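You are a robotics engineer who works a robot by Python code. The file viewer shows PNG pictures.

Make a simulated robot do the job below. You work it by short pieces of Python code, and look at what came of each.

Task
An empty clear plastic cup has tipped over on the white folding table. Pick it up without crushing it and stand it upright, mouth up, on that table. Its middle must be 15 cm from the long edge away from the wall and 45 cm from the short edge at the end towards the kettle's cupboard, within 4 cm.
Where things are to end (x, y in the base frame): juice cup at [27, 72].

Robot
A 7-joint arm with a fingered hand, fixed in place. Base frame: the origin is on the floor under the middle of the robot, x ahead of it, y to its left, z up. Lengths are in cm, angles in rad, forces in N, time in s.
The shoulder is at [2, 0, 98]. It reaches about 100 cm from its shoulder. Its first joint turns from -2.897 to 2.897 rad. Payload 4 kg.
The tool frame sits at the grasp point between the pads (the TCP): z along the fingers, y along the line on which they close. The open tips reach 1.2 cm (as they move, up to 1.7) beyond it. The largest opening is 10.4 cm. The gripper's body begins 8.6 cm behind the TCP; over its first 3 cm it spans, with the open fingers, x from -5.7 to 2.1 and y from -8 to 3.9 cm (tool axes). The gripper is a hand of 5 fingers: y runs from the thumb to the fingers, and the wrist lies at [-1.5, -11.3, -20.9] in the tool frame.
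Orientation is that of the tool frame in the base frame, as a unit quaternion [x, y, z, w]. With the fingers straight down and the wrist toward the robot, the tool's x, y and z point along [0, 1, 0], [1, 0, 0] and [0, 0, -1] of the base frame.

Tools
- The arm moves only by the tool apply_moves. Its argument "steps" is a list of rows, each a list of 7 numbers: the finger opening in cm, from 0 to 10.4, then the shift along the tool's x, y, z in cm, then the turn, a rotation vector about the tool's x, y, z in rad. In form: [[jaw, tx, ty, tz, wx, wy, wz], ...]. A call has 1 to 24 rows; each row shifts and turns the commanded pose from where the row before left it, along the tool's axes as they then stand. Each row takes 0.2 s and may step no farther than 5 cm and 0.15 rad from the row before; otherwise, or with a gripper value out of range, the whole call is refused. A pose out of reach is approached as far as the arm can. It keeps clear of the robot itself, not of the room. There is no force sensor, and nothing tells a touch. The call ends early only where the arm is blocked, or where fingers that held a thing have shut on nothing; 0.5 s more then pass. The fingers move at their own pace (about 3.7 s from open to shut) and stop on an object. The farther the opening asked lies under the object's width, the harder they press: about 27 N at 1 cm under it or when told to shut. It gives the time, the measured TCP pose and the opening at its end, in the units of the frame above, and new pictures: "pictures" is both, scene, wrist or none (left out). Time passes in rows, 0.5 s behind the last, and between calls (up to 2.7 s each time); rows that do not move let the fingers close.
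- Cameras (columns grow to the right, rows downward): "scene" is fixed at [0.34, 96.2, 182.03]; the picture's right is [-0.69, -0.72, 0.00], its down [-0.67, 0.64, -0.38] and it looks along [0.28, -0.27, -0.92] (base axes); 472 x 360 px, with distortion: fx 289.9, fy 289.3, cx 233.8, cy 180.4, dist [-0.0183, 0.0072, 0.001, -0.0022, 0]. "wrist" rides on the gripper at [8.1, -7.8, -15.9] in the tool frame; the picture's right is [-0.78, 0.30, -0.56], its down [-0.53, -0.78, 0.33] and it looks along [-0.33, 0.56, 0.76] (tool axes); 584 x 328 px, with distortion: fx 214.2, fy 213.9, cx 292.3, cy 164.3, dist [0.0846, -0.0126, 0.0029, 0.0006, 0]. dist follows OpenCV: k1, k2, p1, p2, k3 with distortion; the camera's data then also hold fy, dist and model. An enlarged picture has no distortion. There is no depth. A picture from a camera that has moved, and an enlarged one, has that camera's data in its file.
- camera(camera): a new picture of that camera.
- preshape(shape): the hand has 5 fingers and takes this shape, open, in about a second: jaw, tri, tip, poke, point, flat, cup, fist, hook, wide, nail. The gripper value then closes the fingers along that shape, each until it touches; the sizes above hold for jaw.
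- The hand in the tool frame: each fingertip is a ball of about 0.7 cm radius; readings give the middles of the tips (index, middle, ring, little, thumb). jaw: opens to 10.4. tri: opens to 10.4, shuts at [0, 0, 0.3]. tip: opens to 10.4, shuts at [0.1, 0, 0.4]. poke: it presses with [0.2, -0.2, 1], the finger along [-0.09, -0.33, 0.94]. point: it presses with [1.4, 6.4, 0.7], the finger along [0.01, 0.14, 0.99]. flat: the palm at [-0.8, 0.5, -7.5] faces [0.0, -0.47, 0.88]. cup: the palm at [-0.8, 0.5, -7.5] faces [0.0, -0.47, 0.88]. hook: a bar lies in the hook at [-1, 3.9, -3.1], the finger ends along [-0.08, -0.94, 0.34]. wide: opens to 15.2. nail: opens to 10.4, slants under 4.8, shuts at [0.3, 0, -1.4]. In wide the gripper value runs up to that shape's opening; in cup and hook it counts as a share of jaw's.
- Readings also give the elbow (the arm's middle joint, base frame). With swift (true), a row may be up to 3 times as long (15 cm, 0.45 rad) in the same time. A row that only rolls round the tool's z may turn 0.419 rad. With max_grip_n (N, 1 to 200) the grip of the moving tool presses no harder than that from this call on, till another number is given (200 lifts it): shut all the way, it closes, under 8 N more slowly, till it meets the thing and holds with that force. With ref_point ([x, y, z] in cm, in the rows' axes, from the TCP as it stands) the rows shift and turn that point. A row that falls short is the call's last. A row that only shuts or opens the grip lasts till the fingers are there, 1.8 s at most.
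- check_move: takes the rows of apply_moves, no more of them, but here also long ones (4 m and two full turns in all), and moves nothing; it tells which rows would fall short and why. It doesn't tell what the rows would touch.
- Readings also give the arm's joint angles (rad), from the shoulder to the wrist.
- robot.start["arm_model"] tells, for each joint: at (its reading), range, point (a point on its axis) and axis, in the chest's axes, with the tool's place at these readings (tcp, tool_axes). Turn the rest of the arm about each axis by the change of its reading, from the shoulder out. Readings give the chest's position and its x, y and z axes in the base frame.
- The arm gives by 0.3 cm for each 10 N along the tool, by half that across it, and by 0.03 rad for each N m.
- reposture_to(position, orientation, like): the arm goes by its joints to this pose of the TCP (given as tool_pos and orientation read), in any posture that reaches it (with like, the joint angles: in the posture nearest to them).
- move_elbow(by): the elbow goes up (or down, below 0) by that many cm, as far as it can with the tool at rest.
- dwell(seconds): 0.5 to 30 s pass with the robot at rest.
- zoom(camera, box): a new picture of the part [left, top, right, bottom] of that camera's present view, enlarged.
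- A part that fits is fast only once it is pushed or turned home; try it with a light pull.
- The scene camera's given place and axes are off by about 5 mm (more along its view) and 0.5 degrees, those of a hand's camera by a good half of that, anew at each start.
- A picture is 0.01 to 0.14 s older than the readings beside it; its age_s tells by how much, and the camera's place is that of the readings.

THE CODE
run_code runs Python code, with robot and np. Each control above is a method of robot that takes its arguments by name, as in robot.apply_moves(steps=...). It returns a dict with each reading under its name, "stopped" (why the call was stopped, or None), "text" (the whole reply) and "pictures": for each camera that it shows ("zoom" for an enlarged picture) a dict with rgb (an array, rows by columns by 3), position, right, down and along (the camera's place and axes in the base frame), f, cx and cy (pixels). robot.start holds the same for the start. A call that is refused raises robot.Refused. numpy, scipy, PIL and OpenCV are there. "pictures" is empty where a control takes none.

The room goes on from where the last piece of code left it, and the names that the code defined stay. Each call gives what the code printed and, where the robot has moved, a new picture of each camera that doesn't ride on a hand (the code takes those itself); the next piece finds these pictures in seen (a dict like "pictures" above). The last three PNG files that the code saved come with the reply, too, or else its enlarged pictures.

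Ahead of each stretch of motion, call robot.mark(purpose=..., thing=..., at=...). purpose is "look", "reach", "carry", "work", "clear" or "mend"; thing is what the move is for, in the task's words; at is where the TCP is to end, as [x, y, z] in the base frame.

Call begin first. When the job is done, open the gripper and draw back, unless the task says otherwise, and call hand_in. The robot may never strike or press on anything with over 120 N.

Request:
begin()

```text
The code runs in /workdir/runs/start0.
time_s: 0.0
tool_pos: [3.68, 46.99, 102.9]
orientation: [0.707, 0.707, 0.0, 0.0]
width: 10.36
shape: jaw
fingertips: [[0.63, 5.8, 0.3], [-1.12, 5.95, 0.39], [-2.85, 5.96, 0.02], [-4.29, 5.69, -1.94], [-0.01, -5.95, 0.14]]
joint angles: [-1.792, 0.271, -0.014, 1.59, -0.63, 1.461, 1.908]
elbow: [-0.24, 9.9, 134.38]
chest position: [-0.01, 0.05, 98.04]
chest axes: [[1.0, 0.0, 0.0], [0.0, 1.0, 0.0], [0.0, 0.0, 1.0]]
at 0 s; pictures: scene
```

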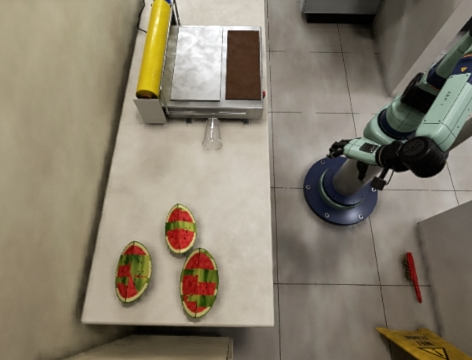

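```python
print({k:(v if k not in('pictures',) else None) for k,v in robot.start.items()})
p=robot.start['pictures']
for k in p: print(k,{a:b for a,b in p[k].items() if a!='rgb'})
from PIL import Image
z=robot.zoom(camera='scene',box=[173,100,253,160])
print(z['text'])
z1=z['pictures']['zoom']
print({a:b for a,b in z1.items() if a!='rgb'}, z1['rgb'].shape)
Image.fromarray(z1['rgb']).save('z1.png')
w=robot.camera(camera='wrist')
w0=w['pictures']['wrist']
print({a:b for a,b in w0.items() if a!='rgb'})
Image.fromarray(w0['rgb']).save('w0.png')
z=robot.zoom(camera='scene',box=[0,0,472,360])
z0=z['pictures']['zoom']
Image.fromarray(z0['rgb']).save('z0.png')
print({a:b for a,b in z0.items() if a!='rgb'}, z0['rgb'].shape)
```

```text
{'stopped': None, 'text': 'time_s: 0.0\ntool_pos: [3.68, 46.99, 102.9]\norientation: [0.707, 0.707, 0.0, 0.0]\nwidth: 10.36\nshape: jaw\nfingertips: [[0.63, 5.8, 0.3], [-1.12, 5.95, 0.39], [-2.85, 5.96, 0.02], [-4.29, 5.69, -1.94], [-0.01, -5.95, 0.14]]\njoint angles: [-1.792, 0.271, -0.014, 1.59, -0.63, 1.461, 1.908]\nelbow: [-0.24, 9.9, 134.38]\nchest position: [-0.01, 0.05, 98.04]\nchest axes: [[1.0, 0.0, 0.0], [0.0, 1.0, 0.0], [0.0, 0.0, 1.0]]', 'time_s': 0.0, 'tool_pos': [3.68, 46.99, 102.9], 'orientation': [0.707, 0.707, 0.0, 0.0], 'width': 10.36, 'shape': 'jaw', 'fingertips': [[0.63, 5.8, 0.3], [-1.12, 5.95, 0.39], [-2.85, 5.96, 0.02], [-4.29, 5.69, -1.94], [-0.01, -5.95, 0.14]], 'joint angles': [-1.792, 0.271, -0.014, 1.59, -0.63, 1.461, 1.908], 'elbow': [-0.24, 9.9, 134.38], 'chest position': [-0.01, 0.05, 98.04], 'chest axes': [[1.0, 0.0, 0.0], [0.0, 1.0, 0.0], [0.0, 0.0, 1.0]], 'pictures': None, 'arm_model': {'at': [-1.79176, 0.27, -0.01466, 1.59034, -0.63041, 1.46049, 1.9073], 'range': [[-2.86234, 2.86234], [-1.46608, 2.05949], [-2.56563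, 2.56563], [0.03491, 2.6529], [-2.86234, 2.86234], [-2.00713, 2.00713], [-3.00197, 3.00197]], 'point': [[2.0, 0.0, -19.0], [2.0, 0.0, 0.0], [1.33, 2.97, 10.99], [-0.22, 9.89, 36.62], [-2.6, 21.29, 33.15], [-7.66, 45.54, 25.78], [-3.45, 45.54, 20.19]], 'axis': [[0.0, 0.0, -1.0], [-0.9757, -0.2192, 0.0], [-0.0585, 0.2602, 0.9638], [-0.9787, -0.2055, -0.0039], [-0.1958, 0.9382, -0.2855], [-0.7538, -0.3302, -0.5681], [0.6019, 0.0, -0.7986]], 'slides': [False, False, False, False, False, False, False], 'tcp': [3.69, 47.04, 4.85], 'tool_axes': [[0.0, 1.0, 0.0], [1.0, 0.0, 0.0001], [0.0001, 0.0, -1.0]]}}
scene {'position': array([  0.34,  96.2 , 182.03]), 'right': array([-0.6943, -0.7197,  0.    ]), 'down': array([-0.665 ,  0.6415, -0.3824]), 'along': array([ 0.2752, -0.2655, -0.924 ]), 'f': 289.9, 'cx': 233.8, 'cy': 180.4, 'fy': 289.3, 'dist': array([-0.0183,  0.0072,  0.001 , -0.0022,  0.    ]), 'model': 'radial', 'age_s': 0.091}
wrist {'position': array([ -4.05,  55.36, 118.74]), 'right': array([ 0.2965, -0.7752,  0.5578]), 'down': array([-0.7765, -0.5357, -0.3317]), 'along': array([ 0.5559, -0.3348, -0.7608]), 'f': 214.2, 'cx': 292.3, 'cy': 164.3, 'fy': 213.9, 'dist': array([ 0.0846, -0.0126,  0.0029,  0.0006,  0.    ]), 'model': 'radial', 'age_s': 0.072}
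5.89 times; it has an f, cx and cy of its own
{'position': array([  0.34,  96.2 , 182.03]), 'right': array([-0.6943, -0.7197,  0.    ]), 'down': array([-0.665 ,  0.6415, -0.3824]), 'along': array([ 0.2752, -0.2655, -0.924 ]), 'f': 1707.9, 'cx': 358.0, 'cy': 476.8, 'age_s': 0.091} (357, 472, 3)
{'position': array([ -4.05,  55.36, 118.74]), 'right': array([ 0.2965, -0.7752,  0.5578]), 'down': array([-0.7765, -0.5357, -0.3317]), 'along': array([ 0.5559, -0.3348, -0.7608]), 'f': 214.2, 'cx': 292.3, 'cy': 164.3, 'fy': 213.9, 'dist': array([ 0.0846, -0.0126,  0.0029,  0.0006,  0.    ]), 'model': 'radial', 'age_s': 0.072}
{'position': array([  0.34,  96.2 , 182.03]), 'right': array([-0.6943, -0.7197,  0.    ]), 'down': array([-0.665 ,  0.6415, -0.3824]), 'along': array([ 0.2752, -0.2655, -0.924 ]), 'f': 282.8, 'cx': 234.4, 'cy': 179.4, 'age_s': 0.091} (357, 472, 3)
at 0 s; pictures: z1.png, w0.png, z0.png
```

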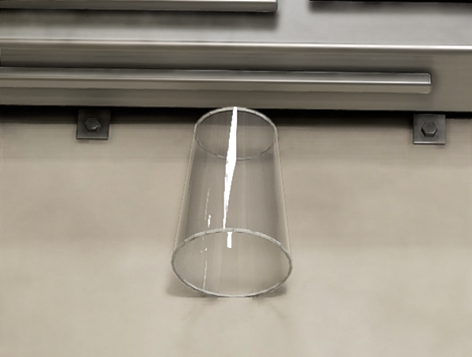

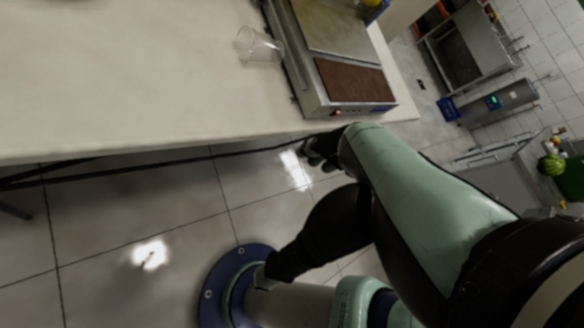

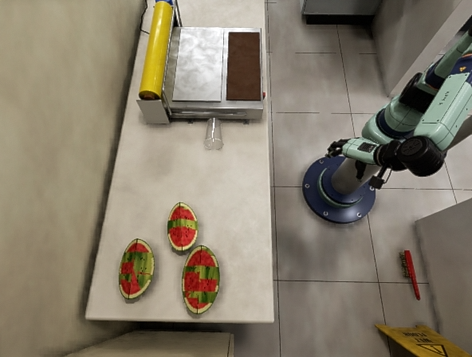

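```python
import cv2
def zoom(cam,box,name,scale=2):
    z=robot.zoom(camera=cam,box=box)['pictures']['zoom']
    im=Image.fromarray(z['rgb']); im=im.resize((im.width*scale,im.height*scale),Image.BICUBIC); im.save(name)
    print(name,{a:b for a,b in z.items() if a in('f','cx','cy')},z['rgb'].shape)
    return z
wz=zoom('wrist',[212,18,310,73],'wz.png')
sz=zoom('scene',[173,103,253,163],'sz.png')
wz2=zoom('wrist',[200,0,440,135],'wz2.png')
```

```text
wz.png {'f': 1302.1, 'cx': 477.7, 'cy': 868.7} (327, 584, 3)
sz.png {'f': 1709.6, 'cx': 358.4, 'cy': 459.1} (357, 472, 3)
wz2.png {'f': 535.8, 'cx': 227.6, 'cy': 397.7} (327, 584, 3)
at 0 s; pictures: wz.png, sz.png, wz2.png
```

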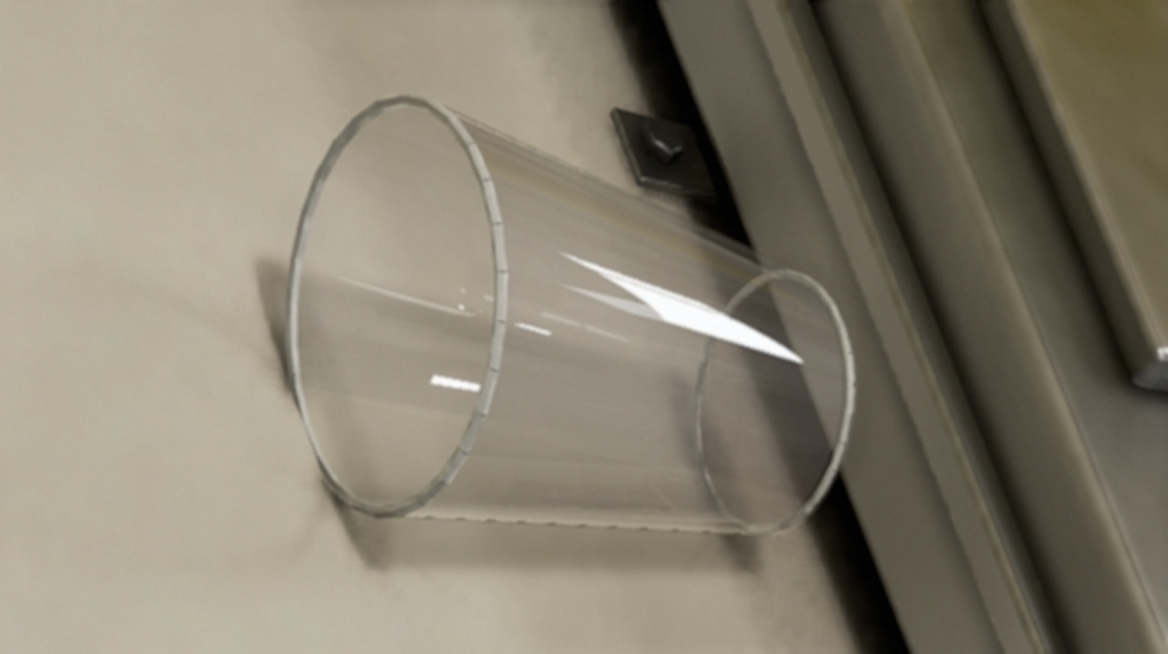

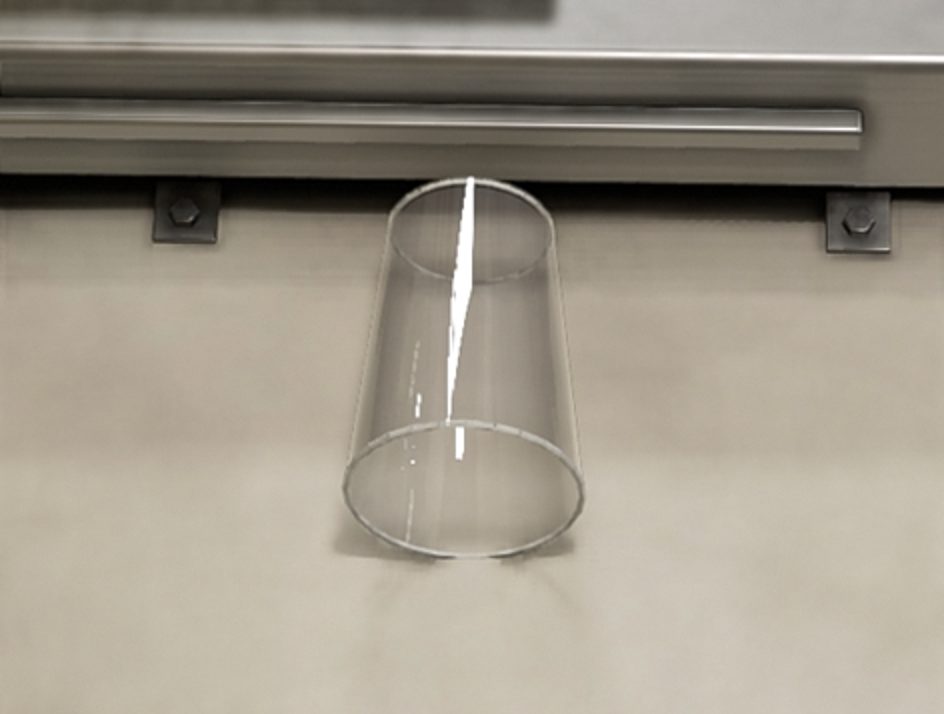

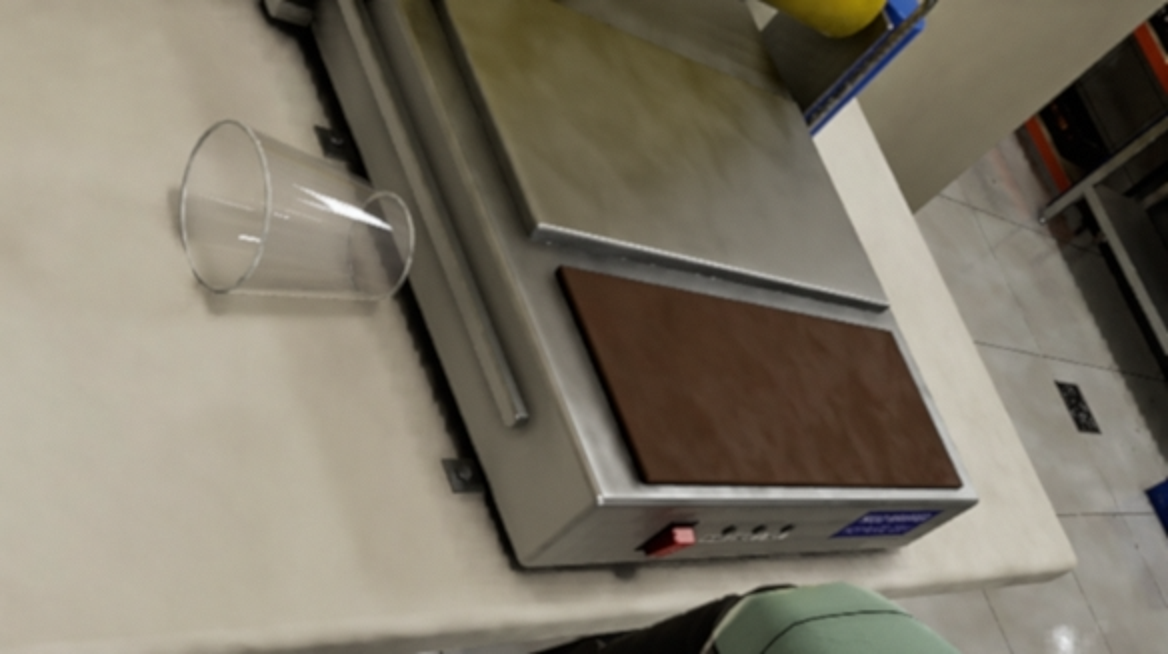

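```python
from scipy.optimize import least_squares
from scipy.spatial.transform import Rotation as Rot
np.set_printoptions(precision=3,suppress=True,linewidth=150)
def ray(c,u,v,s=2):
    u=(u+.5)/s-.5; v=(v+.5)/s-.5
    if 'dist' in c and c['dist'] is not None:
        K=np.array([[c['f'],0,c['cx']],[0,c['fy'],c['cy']],[0,0,1]])
        x,y=cv2.undistortPoints(np.array([[[u,v]]],float),K,np.array(c['dist']))[0,0]
    else: x=(u-c['cx'])/c['f']; y=(v-c['cy'])/c['f']
    d=c['right']*x+c['down']*y+c['along']; return np.array(c['position']),d/np.linalg.norm(d)
def proj(c,P,s=2):
    P=np.atleast_2d(P)-c['position']; z=P@c['along']; x=P@c['right']/z; y=P@c['down']/z
    if 'dist' in c:
        k1,k2,p1,p2,k3=c['dist']; r2=x*x+y*y; k=1+k1*r2+k2*r2*r2
        x,y=x*k+2*p1*x*y+p2*(r2+2*x*x),y*k+p1*(r2+2*y*y)+2*p2*x*y
    return (np.c_[x*c['f']+c['cx'],y*c.get('fy',c['f'])+c['cy']]+.5)*s-.5
def tri(*rs):
    A=sum(np.eye(3)-np.outer(d,d) for o,d in rs); b=sum((np.eye(3)-np.outer(d,d))@o for o,d in rs)
    P=np.linalg.solve(A,b); return P,[np.linalg.norm(np.cross(P-o,d)) for o,d in rs]
def onz(r,z): o,d=r; return o+d*(z-o[2])/d[2]
print('bolt1',tri(ray(sz,184,211),ray(wz,664,143)))
print('bolt2',tri(ray(sz,860,220),ray(wz2,466,475)))
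print('plate1 corner',tri(ray(sz,153,241),ray(wz,613,110)),tri(ray(sz,216,242),ray(wz,638,182)))
print('plate2 corner',tri(ray(sz,829,251),ray(wz2,443,459)),tri(ray(sz,891,252),ray(wz2,453,491)))
print('bar end',tri(ray(sz,861,130),ray(wz2,518,420)))
print('mouth',tri(ray(sz,464,491),ray(wz,397,306)))
print('base',tri(ray(sz,472,231),ray(wz,775,401)))
s2=zoom('scene',[120,10,290,140],'s2.png')
s3=zoom('scene',[70,180,300,352],'s3.png')
```

```text
bolt1 (array([65.611, 60.617, 75.761]), [np.float64(0.41372193146422753), np.float64(0.4137219314642396)])
bolt2 (array([48.146, 43.05 , 75.762]), [np.float64(0.4152284531673824), np.float64(0.4152284531674023)])
plate1 corner (array([65.621, 62.145, 75.442]), [np.float64(0.3836136038814139), np.float64(0.3836136038814071)]) (array([63.965, 60.543, 75.436]), [np.float64(0.419047459836676), np.float64(0.4190474598366834)])
plate2 corner (array([47.999, 44.777, 75.712]), [np.float64(0.4103545901778773), np.float64(0.41035459017787423)]) (array([46.351, 43.275, 75.734]), [np.float64(0.48951379168254283), np.float64(0.48951379168252795)])
bar end (array([48.372, 43.11 , 81.098]), [np.float64(0.44781603410123), np.float64(0.4478160341012251)])
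mouth (array([48.125, 62.246, 79.385]), [np.float64(0.33331894639765125), np.float64(0.3333189463976491)])
base (array([56.206, 54.661, 78.43 ]), [np.float64(0.39705140964325175), np.float64(0.3970514096432525)])
s2.png {'f': 785.8, 'cx': 313.6, 'cy': 466.8} (357, 472, 3)
s3.png {'f': 592.0, 'cx': 335.3, 'cy': 2.5} (357, 472, 3)
at 0 s; pictures: s2.png, s3.png
```

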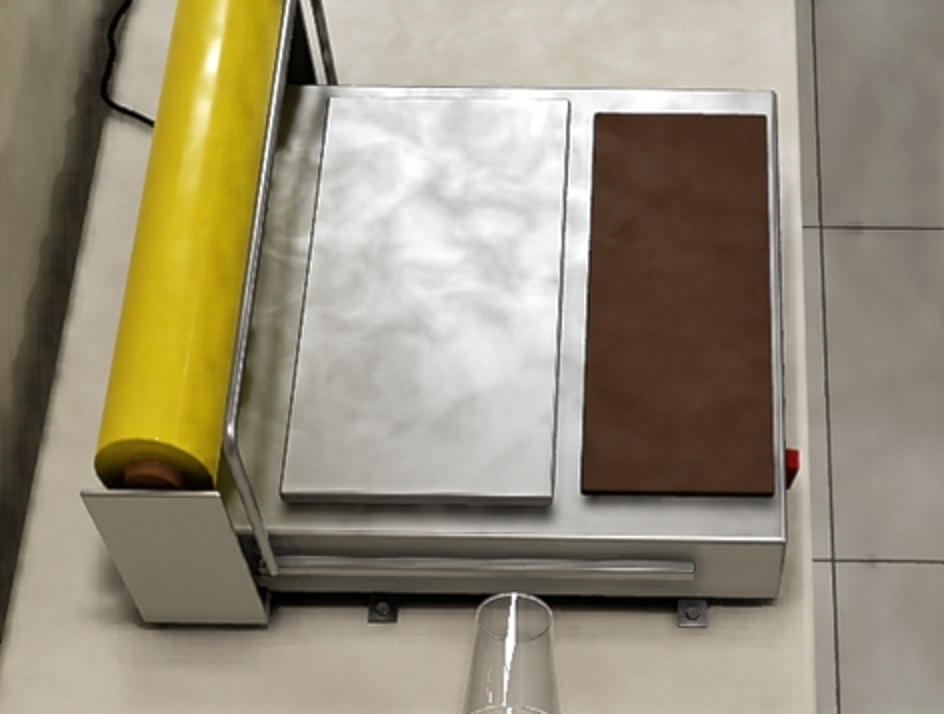

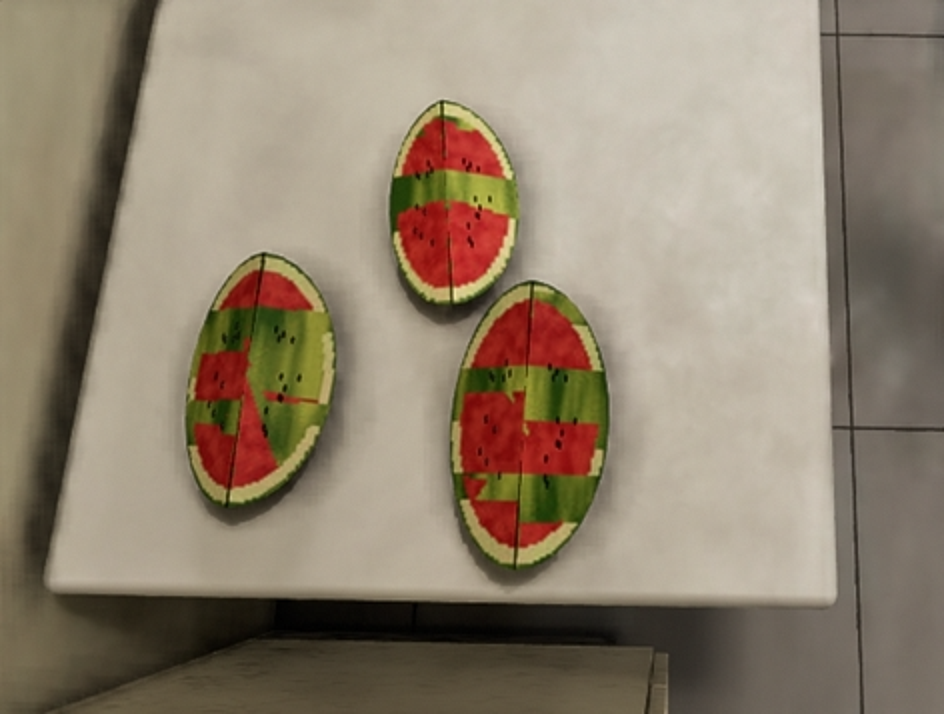

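```python
ZT=75.2
A=onz(ray(s3,836,602),ZT); B=onz(ray(s3,45,587),ZT); C=onz(ray(s3,819,5),ZT); D=onz(ray(s2,796,10),ZT)
print(A,B,C,D)
eL=(D-A)/np.linalg.norm(D-A); eS=(B-A)/np.linalg.norm(B-A); print(eL,eS,eL@eS,np.linalg.norm(B-A))
print('goal',A+eL*45+eS*15)
print('wrist edge', onz(ray(wz2,20,635),ZT),onz(ray(wz2,1072,560),ZT),onz(ray(w0,5,157,1),ZT))
for nm,uv in dict(m1top=(443,100),m1r=(519,205),m2top=(533,281),m2r=(609,400)).items(): print(nm,onz(ray(s3,*uv),ZT+4))
print('machine corner',tri(ray(s2,784,541),ray(wz2,600,500)), tri(ray(s2,552,497),ray(wz2,538,226)),tri(ray(s2,582,491),ray(wz2,560,267)))
print('corner bottom',tri(ray(s2,780,598),ray(wz2,521,566)))
# cup fit
mw=[(405,99),(450,120),(487,180),(503,272),(497,365),(467,452),(420,502),(380,513),(340,492),(305,425),(292,330),(303,225),(335,148),(370,110)]
bw=[(785,272),(825,298),(850,360),(846,430),(820,495),(780,530),(720,505),(699,430),(710,345),(745,290)]
ms=[(345,490),(360,458),(400,432),(465,423),(520,433),(565,460),(583,495),(565,530),(520,553),(410,550),(365,525)]
bs=[(390,228),(410,197),(470,180),(525,194),(554,232),(535,265),(480,283),(420,270)]
def circ(c,a,r,n=720):
    a=a/np.linalg.norm(a); u=np.cross(a,[0.01,0.02,1]); u/=np.linalg.norm(u); v=np.cross(a,u); t=np.linspace(0,2*np.pi,n)
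    return c+r*(np.outer(np.cos(t),u)+np.outer(np.sin(t),v))
def dcurve(pp,pts):
    out=[]
    for q in pts:
        q=np.array(q,float); a=pp[:-1]; b=pp[1:]; ab=b-a; t=np.clip(((q-a)*ab).sum(1)/((ab*ab).sum(1)+1e-12),0,1)
        d=np.linalg.norm(a+ab*t[:,None]-q,axis=1); i=d.argmin()
        out.append(d[i]*np.sign(ab[i,0]*(q-a[i])[1]-ab[i,1]*(q-a[i])[0]))
    return np.array(out)
def res(x):
    M,Bc,rm,rb=x[:3],x[3:6],x[6],x[7]; a=M-Bc; off=x[8]*nrm
    return np.r_[dcurve(proj(wz,circ(M,a,rm)),mw),dcurve(proj(wz,circ(Bc,a,rb)),bw),dcurve(proj(sz,circ(M+off,a,rm)),ms),dcurve(proj(sz,circ(Bc+off,a,rb)),bs)]
nrm=np.cross(ray(sz,464,491)[1],ray(wz,397,306)[1]); nrm/=np.linalg.norm(nrm)
r=least_squares(res,[48.1,62.2,79.4,56.2,54.7,78.4,4.2,3,0]); x=r.x; print(x,np.abs(r.fun).max(),nrm)
M0,B0=x[:3],x[3:6]; print(np.linalg.norm(M0-B0),(M0-B0)/np.linalg.norm(M0-B0))
```

```text
[-14.635  92.13   75.2  ] [ 30.679 137.531  75.2  ] [22.167 55.071 75.2  ] [ 90.777 -13.781  75.2  ]
[ 0.705 -0.709  0.   ] [0.706 0.708 0.   ] -0.0033253750173931193 64.14491799746355
goal [27.706 70.852 75.2  ]
wrist edge [21.576 58.184 75.2  ] [102.417 -23.267  75.2  ] [ 2.65  74.598 75.2  ]
m1top [38.679 88.051 79.2  ]
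m1r [26.592 89.443 79.2  ]
m2top [20.789 92.922 79.2  ]
m2r [ 9.146 94.83  79.2  ]
machine corner (array([44.517, 37.524, 83.423]), [np.float64(0.4743260211024849), np.float64(0.4743260211024937)]) (array([58.831, 48.027, 84.715]), [np.float64(0.4916369317062371), np.float64(0.4916369317062453)]) (array([58.009, 45.674, 84.207]), [np.float64(0.41970092791527264), np.float64(0.41970092791528224)])
corner bottom (array([43.963, 37.645, 76.594]), [np.float64(0.5222115396152297), np.float64(0.5222115396152259)])
[47.931 62.533 79.059 55.993 54.979 78.165  4.035  2.877  0.755] 2.8356426158282355 [ 0.458 -0.756  0.467]
11.08479697787009 [-0.727  0.682  0.081]
at 0 s; pictures: none, as the robot has not moved
```

```python
def unit(v): v=np.array(v,float); return v/np.linalg.norm(v)
K=np.array([0,0,1.])
def pose(r): return np.array(r['tool_pos'],float),Rot.from_quat(r['orientation'])
def rows_from(p,R,poses,jaw):
    out=[]
    for i,(q,Q) in enumerate(poses):
        j=jaw[i] if hasattr(jaw,'__len__') else jaw
        out.append([float(j)]+[float(v) for v in R.inv().apply(q-p)]+[float(v) for v in (R.inv()*Q).as_rotvec()]); p,R=q,Q
    return out
def slerp(R0,R1,s): return R0*Rot.from_rotvec((R0.inv()*R1).as_rotvec()*s)
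def bez(P,s):
    P=[np.array(p,float) for p in P]
    while len(P)>1: P=[a*(1-s)+b*s for a,b in zip(P[:-1],P[1:])]
    return P[0]
def ease(n,k=3):
    v=np.array([min(1,(i+.7)/k,(n-i-.3)/k) for i in range(n)]); return np.cumsum(v)/v.sum()
def arc(P,ss):
    t=np.linspace(0,1,400); pts=np.array([bez(P,s) for s in t]); L=np.r_[0,np.cumsum(np.linalg.norm(np.diff(pts,axis=0),axis=1))]
    return [bez(P,np.interp(s*L[-1],L,t)) for s in ss]
def stat(rows): a=np.array(rows); print(len(a),'rows; max step',np.linalg.norm(a[:,1:4],axis=1).max(),np.linalg.norm(a[:,4:],axis=1).max())
TH=np.radians(19); HG=7.3
def grasp_pose(M,Bc):
    h=unit((M-Bc)*[1,1,0]); al=np.radians(6); a=h*np.cos(al)+K*np.sin(al); n=-h*np.sin(al)+K*np.cos(al)
    z=-(np.cos(TH)*n+np.sin(TH)*a); xx=np.cos(TH)*a-np.sin(TH)*n; y=np.cross(z,xx)
    R=Rot.from_matrix(np.c_[xx,y,z]); c=Bc+unit(M-Bc)*HG
    return c+z*0.2,R
pg,Rg=grasp_pose(M0+0.2*nrm,B0+0.2*nrm); print(pg,Rg.as_matrix())
am=robot.start['arm_model']; CH=np.array([0,0,98.04])
def fk(q):
    R=Rot.identity(); t=np.zeros(3); pts=[]
    for i in range(7):
        p=np.array(am['point'][i]); pts.append(R.apply(p)+t+CH)
        Ri=Rot.from_rotvec(unit(am['axis'][i])*(q[i]-am['at'][i])); t=t+R.apply(p-Ri.apply(p)); R=R*Ri
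    return R.apply(am['tcp'])+t+CH,R*Rot.from_matrix(np.array(am['tool_axes']).T),pts
def ik(p,R,q0):
    f=lambda q:np.r_[fk(q)[0]-p,30*(fk(q)[1].inv()*R).as_rotvec(),0.3*(q-q0)]
    rg=np.array(am['range']); return least_squares(f,q0,bounds=(rg[:,0],rg[:,1])).x
p0,R0=pose(robot.start)
ppre=pg-Rg.apply([0,0,9])
ss=ease(14)
path=list(zip(arc([p0,p0*.4+ppre*.6+[0,0,4],ppre-Rg.apply([0,0,6]),ppre],ss),[slerp(R0,Rg,s) for s in ss]))
rows1=rows_from(p0,R0,path,10.4); stat(rows1)
q=np.array(am['at'])
for p,R in path+[(pg,Rg)]: q=ik(p,R,q)
print('grasp q',q,fk(q)[2][3],fk(q)[2][5]); qg=q
def place_R(yaw):
    d=np.array([np.cos(yaw),np.sin(yaw),0]); z=d*np.cos(TH)-K*np.sin(TH); xx=K*np.cos(TH)+d*np.sin(TH); return Rot.from_matrix(np.c_[xx,np.cross(z,xx),z])
for yaw in (137,120,105,90):
    Rp=place_R(np.radians(yaw)); pp=np.array([27,72,75.1+HG]); q=qg.copy()
    for s in np.linspace(0,1,15)[1:]: q=ik(bez([pg,pg+[0,0,14],pp+[0,0,12],pp],s),slerp(Rg,Rp,s),q)
    print(yaw,(Rg.inv()*Rp).magnitude(),q,fk(q)[2][3],fk(q)[2][5])
    print(robot.check_move(steps=rows_from(p0,R0,[(ppre,Rg),(pg,Rg),(pg+[0,0,8],Rg),(pp+[0,0,6],Rp),(pp,Rp),(pp-Rp.apply([0,0,12])+[0,0,4],Rp)],10.4))['text'])
```

```text
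[50.808 59.772 78.652] [[-0.711  0.684  0.164]
 [ 0.666  0.73  -0.154]
 [-0.225 -0.    -0.974]]
14 rows; max step 4.512897889268871 0.07430707457179252
grasp q [-0.923  1.038  0.048  1.027 -0.618  0.519  0.496] [ 21.741  26.1   117.35 ] [40.682 53.709 99.385]
137 1.4660781418098732 [-0.355  1.593  1.318  1.314 -0.226  0.052  0.052] [37.613 13.22  97.188] [34.089 49.869 87.795]
every row is in reach
fingertips at the last pose, as now bent (base frame): [[38.9, 68.9, 90.7], [39.3, 68.6, 89.1], [40.0, 68.0, 87.6], [41.5, 66.3, 86.8], [31.1, 60.1, 90.2]]
120 1.4899285940914917 [-0.555  1.231  0.836  1.489 -0.348 -0.477  0.789] [ 32.451  18.879 110.692] [27.31  48.764 87.795]
every row is in reach
fingertips at the last pose, as now bent (base frame): [[37.5, 65.5, 90.7], [37.8, 65.2, 89.1], [38.2, 64.4, 87.6], [39.2, 62.3, 86.8], [27.5, 59.4, 90.2]]
105 1.5494892343118645 [-1.091  0.989  0.151  1.558  0.072 -0.713  1.194] [ 16.643  28.171 118.914] [21.287 49.475 87.796]
every row is in reach
fingertips at the last pose, as now bent (base frame): [[35.4, 63.0, 90.7], [35.6, 62.6, 89.1], [35.9, 61.7, 87.6], [36.3, 59.5, 86.8], [24.2, 59.7, 90.2]]
90 1.640986994236718 [-1.707  1.09  -0.572  1.544  0.585 -0.566  1.505] [ -2.586  33.37  115.624] [15.652 51.721 87.796]
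every row is in reach
fingertips at the last pose, as now bent (base frame): [[32.8, 61.2, 90.7], [32.9, 60.7, 89.1], [32.9, 59.8, 87.6], [32.7, 57.5, 86.8], [21.1, 60.9, 90.2]]
at 0 s; pictures: scene
```

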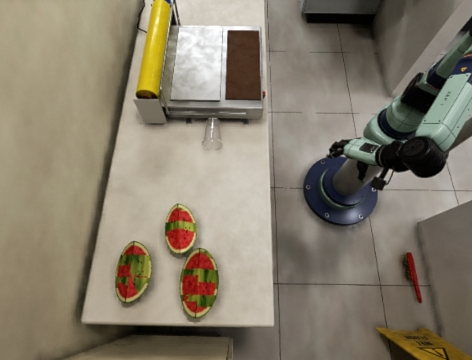

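```python
robot.mark(purpose='reach',thing='clear plastic cup',at=[float(v) for v in pg])
r=robot.apply_moves(steps=rows1,pictures='wrist'); print(r['text'])
cmd=path[-1]
w1=r['pictures']['wrist']
def save(c,name,curves=(),s=2):
    im=cv2.resize(np.ascontiguousarray(c['rgb']),None,fx=s,fy=s,interpolation=cv2.INTER_CUBIC)
    for P in curves:
        for u,v in proj(c,P,s): cv2.circle(im,(int(round(u)),int(round(v))),1,(255,0,0),-1)
    Image.fromarray(im).save(name)
cv=[circ(M0,M0-B0,4.035,50),circ(B0,M0-B0,2.877,50)]
save(w1,'w1.png',cv)
uv=proj(w1,np.vstack(cv),1); lo=uv.min(0)-15; hi=uv.max(0)+15
w1z=zoom('wrist',[int(lo[0]),int(lo[1]),int(hi[0]),int(hi[1])],'w1z.png'); save(w1z,'w1z.png',cv)
```

```text
time_s: 3.5
tool_pos: [49.52, 61.25, 87.37]
orientation: [0.369, 0.923, -0.042, 0.104]
width: 10.36
shape: jaw
fingertips: [[0.63, 5.8, 0.3], [-1.12, 5.95, 0.39], [-2.85, 5.96, 0.02], [-4.29, 5.69, -1.94], [-0.01, -5.95, 0.14]]
joint angles: [-0.929, 0.941, 0.099, 0.962, -0.572, 0.684, 0.421]
elbow: [20.44, 24.42, 120.51]
joints allow a turn about the tool's z of: [1.222, -1.222]
chest position: [-0.01, 0.05, 98.04]
chest axes: [[1.0, 0.0, 0.0], [0.0, 1.0, 0.0], [0.0, 0.0, 1.0]]
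w1z.png {'f': 579.7, 'cx': 412.7, 'cy': 19.7} (327, 584, 3)
at 3 s; pictures: scene, w1.png, w1z.png
```

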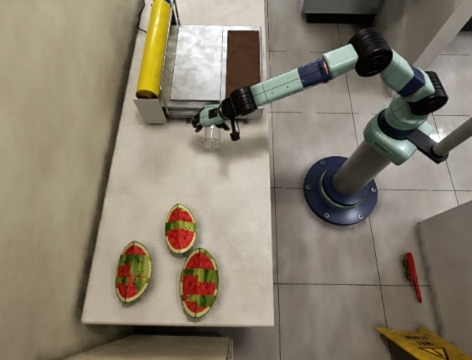

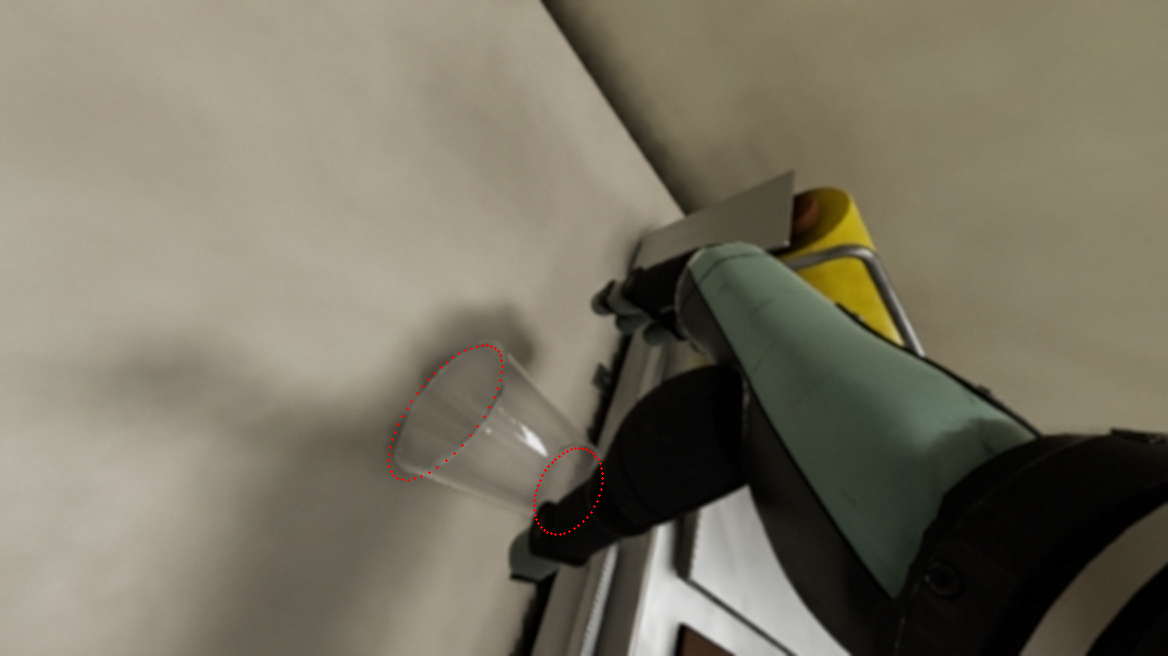

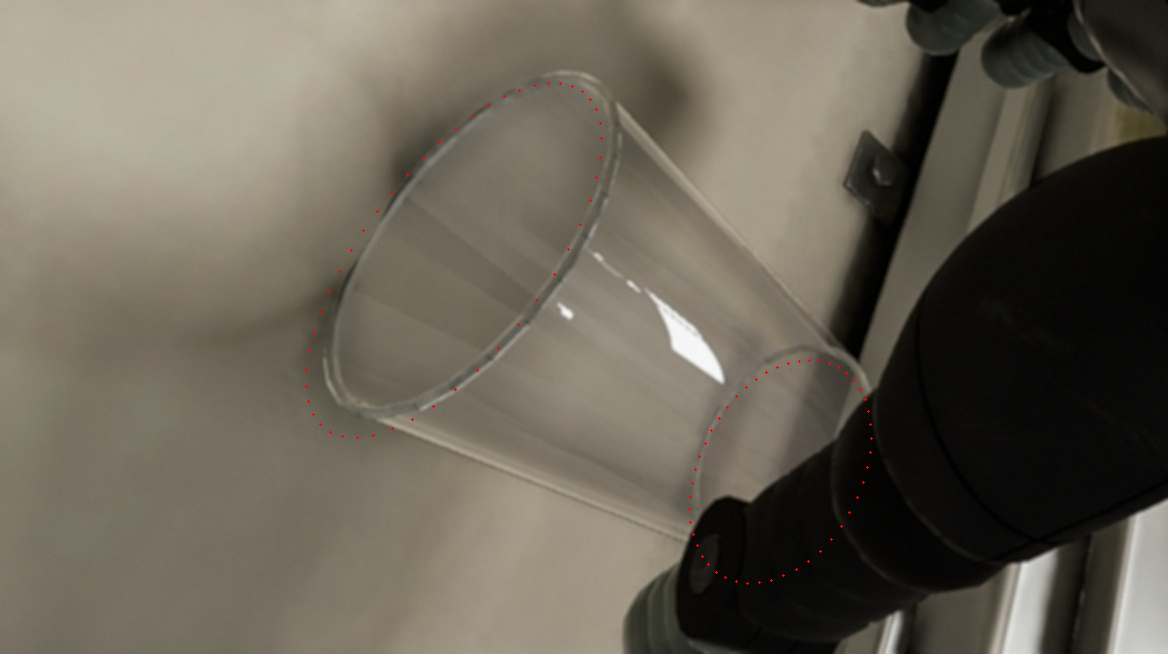

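```python
m1=[(570,74),(603,90),(617,135),(603,205),(565,275),(520,330),(460,384),(415,406),(370,413),(338,392),(330,350),(345,290),(385,220),(440,150),(500,98)]
b1=[(812,349),(850,362),(770,361),(730,394),(705,445),(696,490)]
def adj(c,d):
    c=dict(c); A=np.c_[c['right'],c['down'],c['along']]; c['position']=c['position']+A@d[:3]; A=A@Rot.from_rotvec(d[3:]).as_matrix()
    c['right'],c['down'],c['along']=A.T; return c
tie=[([('s',sz,(184,211)),('w',wz,(664,143)),('w',w1z,(882,172))],[65.6,60.6,75.8]),
([('s',sz,(860,220)),('w',wz2,(466,475))],[48.1,43,75.8]),
([('s',sz,(153,241)),('w',wz,(613,110)),('w',w1z,(865,131))],[65.6,62.1,75.4]),
([('s',sz,(216,242)),('w',wz,(638,182)),('w',w1z,(845,182))],[64,60.5,75.4]),
([('s',s2,(784,541)),('w',wz2,(600,500))],[44.5,37.5,83.4]),
([('s',s2,(582,491)),('w',wz2,(560,267))],[58,45.7,84.2]),
([('s',s2,(595,114)),('w',wz2,(892,332))],[80,23,84.2]),
([('s',s2,(766,116)),('w',wz2,(961,485))],[70,14,84.2]),
([('s',s2,(773,492)),('w',wz2,(645,481))],[47,36,84.2])]
def res2(x):
    M,Bc,rm,rb=x[:3],x[3:6],x[6],x[7]; a=M-Bc; dw=x[8:14]; ds=x[14:20]
    o=[]
    for c,d,m,b in((wz,dw,mw,bw),(w1z,dw,m1,b1),(sz,ds,ms,bs)):
        c=adj(c,d); o+= [dcurve(proj(c,circ(M,a,rm,240)),m)/3,dcurve(proj(c,circ(Bc,a,rb,240)),b)/3]
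    for i,(obs,_) in enumerate(tie):
        for k,c,uv in obs: o.append((proj(adj(c,dw if k=='w' else ds),x[20+3*i:23+3*i])[0]-uv)/2.5)
    ca=np.sqrt(1-unit(a)[2]**2)
    o+=[dw/np.r_[[.3]*3,[.005]*3],ds/np.r_[.5,.5,.8,[.009]*3],[((M[2]-rm*ca)-(Bc[2]-rb*ca))/.05]]
    return np.concatenate(o)
rr=least_squares(res2,np.r_[x[:8],np.zeros(12),np.ravel([t[1] for t in tie])],x_scale='jac'); xb=rr.x
print(xb[:8],xb[8:14],xb[14:20],np.abs(rr.fun).max()); print(xb[20:].reshape(-1,3))
print('sd',np.sqrt(np.diag(np.linalg.inv(rr.jac.T@rr.jac)))[:8])
M1,B1=xb[:3],xb[3:6]; print(np.linalg.norm(M1-B1),unit(M1-B1))
pg2,Rg2=grasp_pose(M1,B1); print(pg2,Rg.inv().apply(pg2-pg),(Rg.inv()*Rg2).as_rotvec())
sh=zoom('scene',[175,85,265,153],'sh.png')
pm,Rm=pose(r); tips=pm+Rm.apply(r['fingertips'])
save(adj(sh,xb[14:20]),'sh.png',[circ(t,sh['along'],.7,16) for t in tips])
wh=zoom('wrist',[180,125,480,295],'wh.png')
save(adj(wh,xb[8:14]),'wh.png',[circ(t,t-wh['position'],.7,30) for t in tips]+[circ(M1,M1-B1,xb[6],50),circ(B1,M1-B1,xb[7],50)])
```

```text
[48.842 62.646 78.203 57.113 54.918 77.116  4.08   2.923] [ 0.028 -0.067 -0.017 -0.004 -0.003  0.001] [-0.148  0.105  0.082 -0.004 -0.005 -0.   ] 1.2967470991350183
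[[66.563 60.975 74.598]
 [48.947 43.152 74.495]
 [66.568 62.51  74.28 ]
 [64.927 60.925 74.258]
 [45.142 37.599 82.428]
 [58.755 45.843 83.257]
 [86.961 17.701 83.219]
 [76.497  7.489 83.223]
 [48.593 35.423 82.984]]
sd [0.281 0.212 0.346 0.337 0.254 0.355 0.027 0.025]
11.372256221819505 [-0.727  0.68   0.096]
[51.837 59.848 77.619] [-0.448  0.759  1.164] [-0.    -0.    -0.001]
sh.png {'f': 1513.1, 'cx': 307.6, 'cy': 500.4} (357, 472, 3)
wh.png {'f': 423.3, 'cx': 224.7, 'cy': 77.4} (327, 584, 3)
at 3 s; pictures: sh.png, wh.png
```

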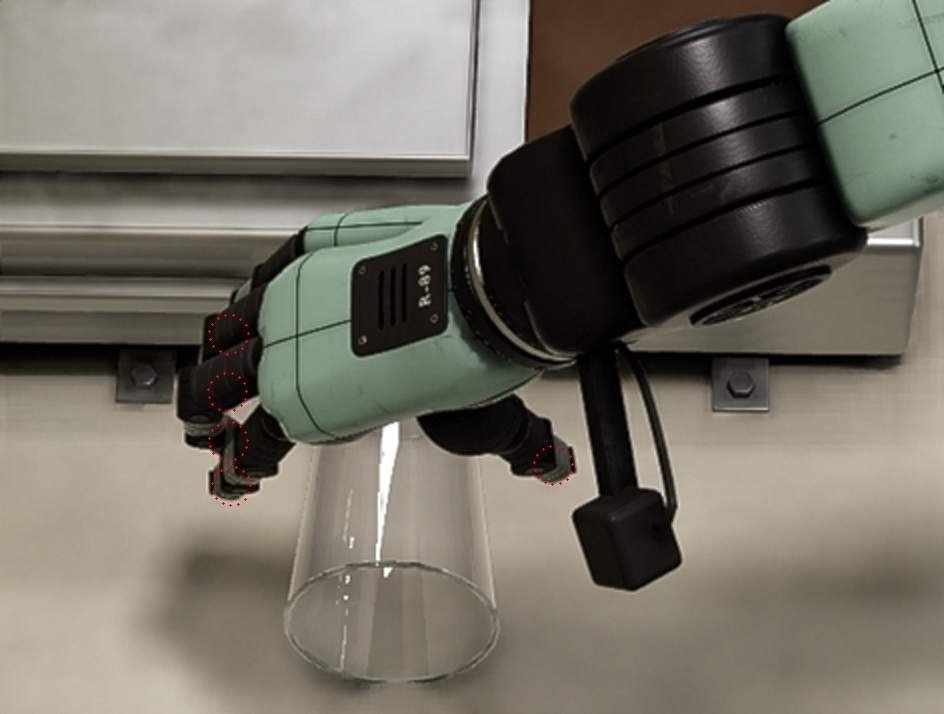

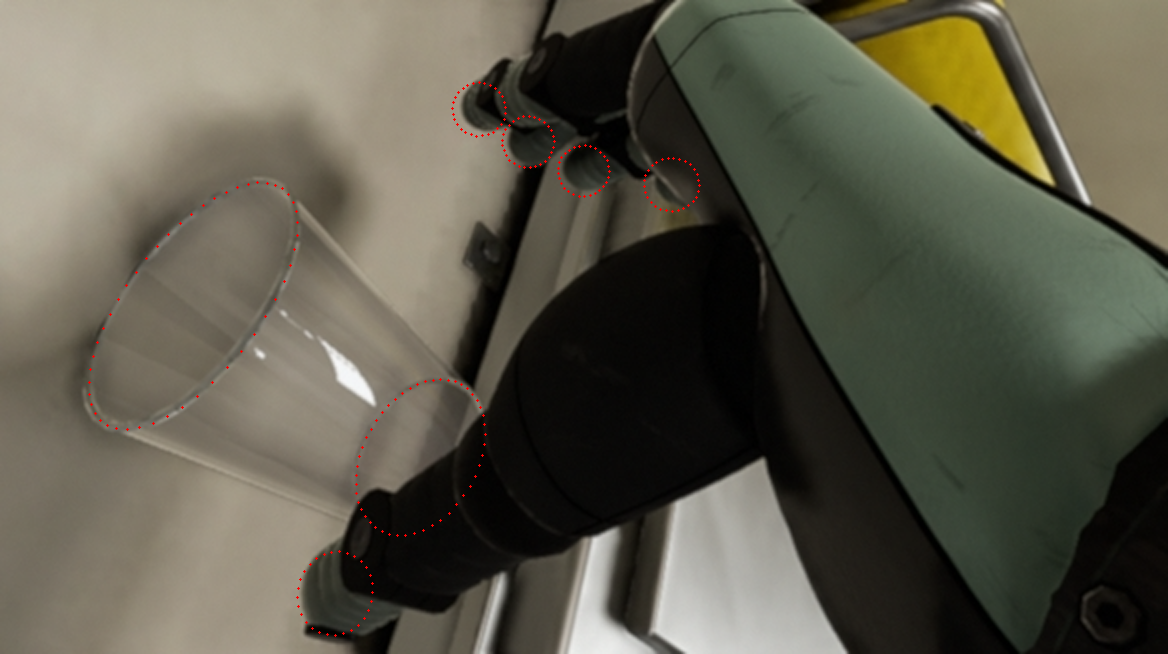

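```python
pg,Rg=pg2,Rg2
robot.mark(purpose='reach',thing='clear plastic cup',at=[float(v) for v in pg])
ss=ease(6,2.5)
path=list(zip(arc([cmd[0],pg-Rg.apply([0,0,6]),pg],ss),[slerp(cmd[1],Rg,s) for s in ss]))
rows=rows_from(*cmd,path,[10.4,10.4,10.4,10.0,9.6,9.2]); stat(rows)
r=robot.apply_moves(steps=rows,max_grip_n=3); print(r['text']); cmd=path[-1]
pm,Rm=pose(r); tips=pm+Rm.apply(r['fingertips'])
wh=zoom('wrist',[160,115,460,285],'wh.png')
save(adj(wh,xb[8:14]),'wh.png',[circ(t,t-wh['position'],.7,30) for t in tips]+[circ(M1,M1-B1,xb[6],50),circ(B1,M1-B1,xb[7],50)])
sh=zoom('scene',[175,90,265,158],'sh.png')
```

```text
6 rows; max step 2.6069571175186463 0.0003552314239885439
time_s: 5.2
tool_pos: [51.71, 59.87, 77.57]
orientation: [0.364, 0.924, -0.041, 0.106]
width: 9.44
shape: jaw
fingertips: [[0.63, 5.4, 0.44], [-1.08, 5.38, 0.46], [-2.66, 5.44, 0.0], [-4.32, 5.3, -1.7], [-0.07, -5.19, 0.41]]
joint angles: [-0.913, 1.072, 0.045, 0.99, -0.6, 0.513, 0.468]
elbow: [22.23, 26.67, 116.43]
joints allow a turn about the tool's z of: [1.222, -1.222]
chest position: [-0.01, 0.05, 98.04]
chest axes: [[1.0, 0.0, 0.0], [0.0, 1.0, 0.0], [0.0, 0.0, 1.0]]
wh.png {'f': 420.9, 'cx': 260.7, 'cy': 96.6} (327, 584, 3)
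sh.png {'f': 1513.1, 'cx': 307.6, 'cy': 474.3} (357, 472, 3)
at 5 s; pictures: scene, wh.png, sh.png
```

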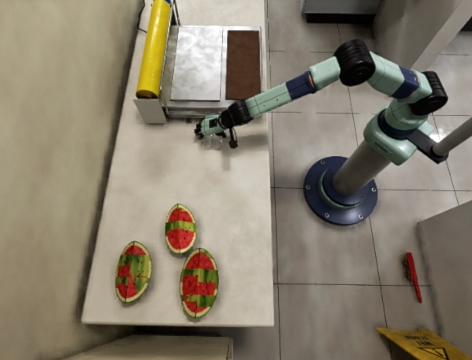

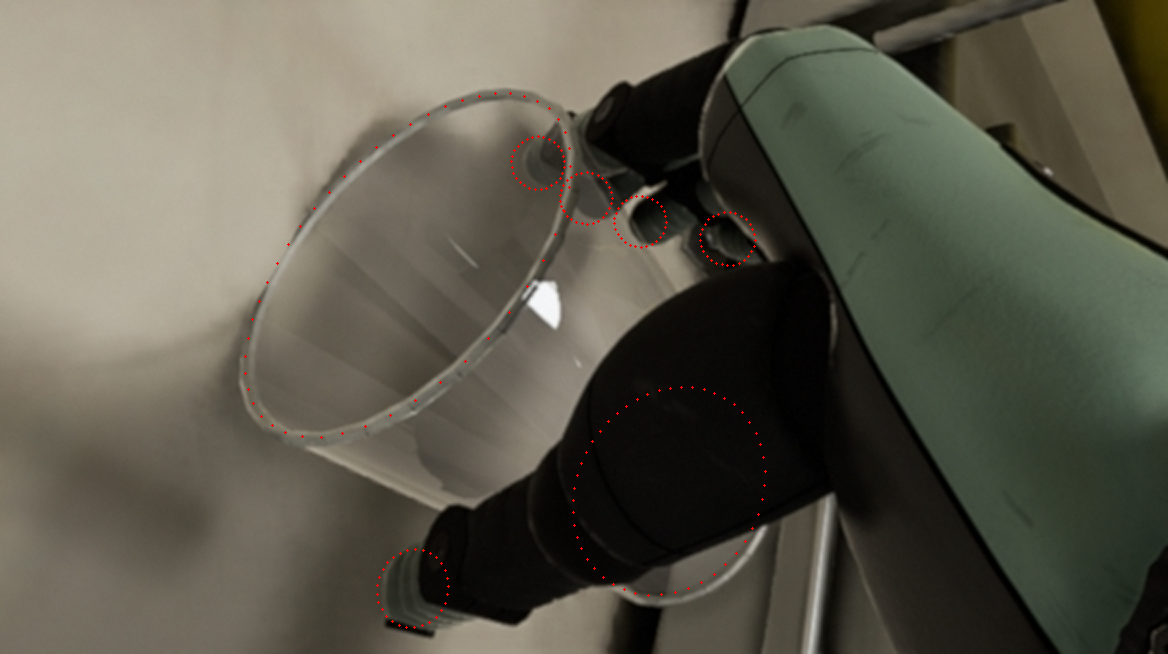

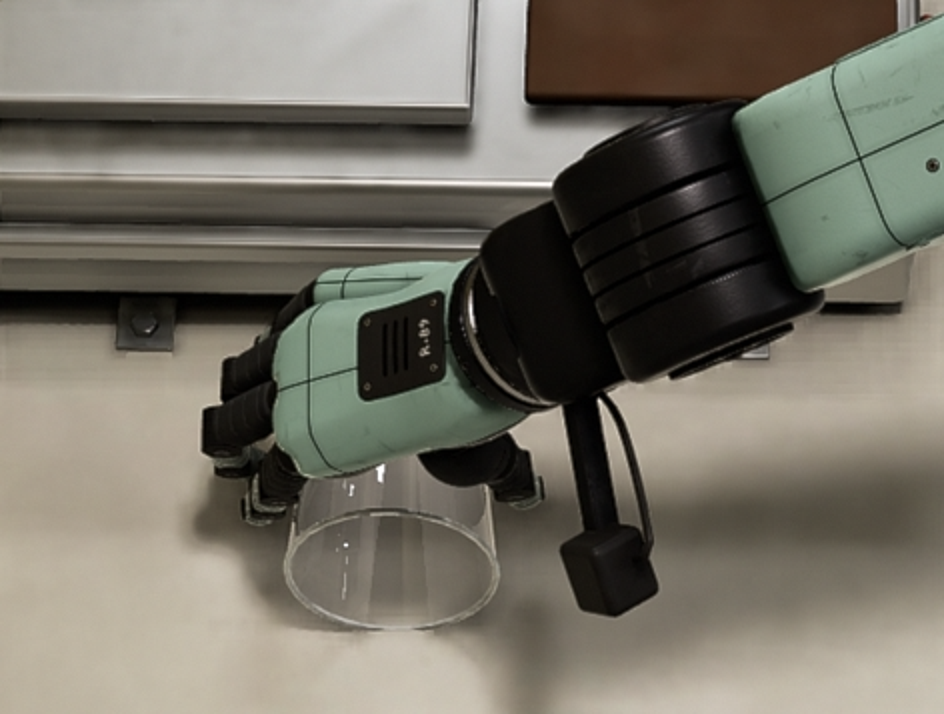

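```python
r=robot.apply_moves(steps=[[0,0,0,0,0,0,0]],max_grip_n=3); print(r['text'])
pm,Rm=pose(r); tips=pm+Rm.apply(r['fingertips'])
wh=zoom('wrist',[160,115,460,285],'wh.png')
save(adj(wh,xb[8:14]),'wh.png',[circ(M1,M1-B1,xb[6],50),circ(B1,M1-B1,xb[7],50)])
sh=zoom('scene',[175,90,265,158],'sh.png')
```

```text
time_s: 6.9
tool_pos: [51.7, 59.88, 77.58]
orientation: [0.365, 0.924, -0.041, 0.105]
width: 7.59
shape: jaw
fingertips: [[0.57, 4.97, 0.55], [-1.09, 4.22, 0.35], [-2.68, 4.31, -0.01], [-4.25, 4.12, -1.2], [0.1, -4.12, 0.27]]
joint angles: [-0.913, 1.072, 0.045, 0.99, -0.6, 0.513, 0.468]
elbow: [22.23, 26.67, 116.43]
joints allow a turn about the tool's z of: [1.222, -1.222]
chest position: [-0.01, 0.05, 98.04]
chest axes: [[1.0, 0.0, 0.0], [0.0, 1.0, 0.0], [0.0, 0.0, 1.0]]
wh.png {'f': 420.9, 'cx': 260.7, 'cy': 96.6} (327, 584, 3)
sh.png {'f': 1513.1, 'cx': 307.6, 'cy': 474.3} (357, 472, 3)
at 7 s; pictures: scene, wh.png, sh.png
```

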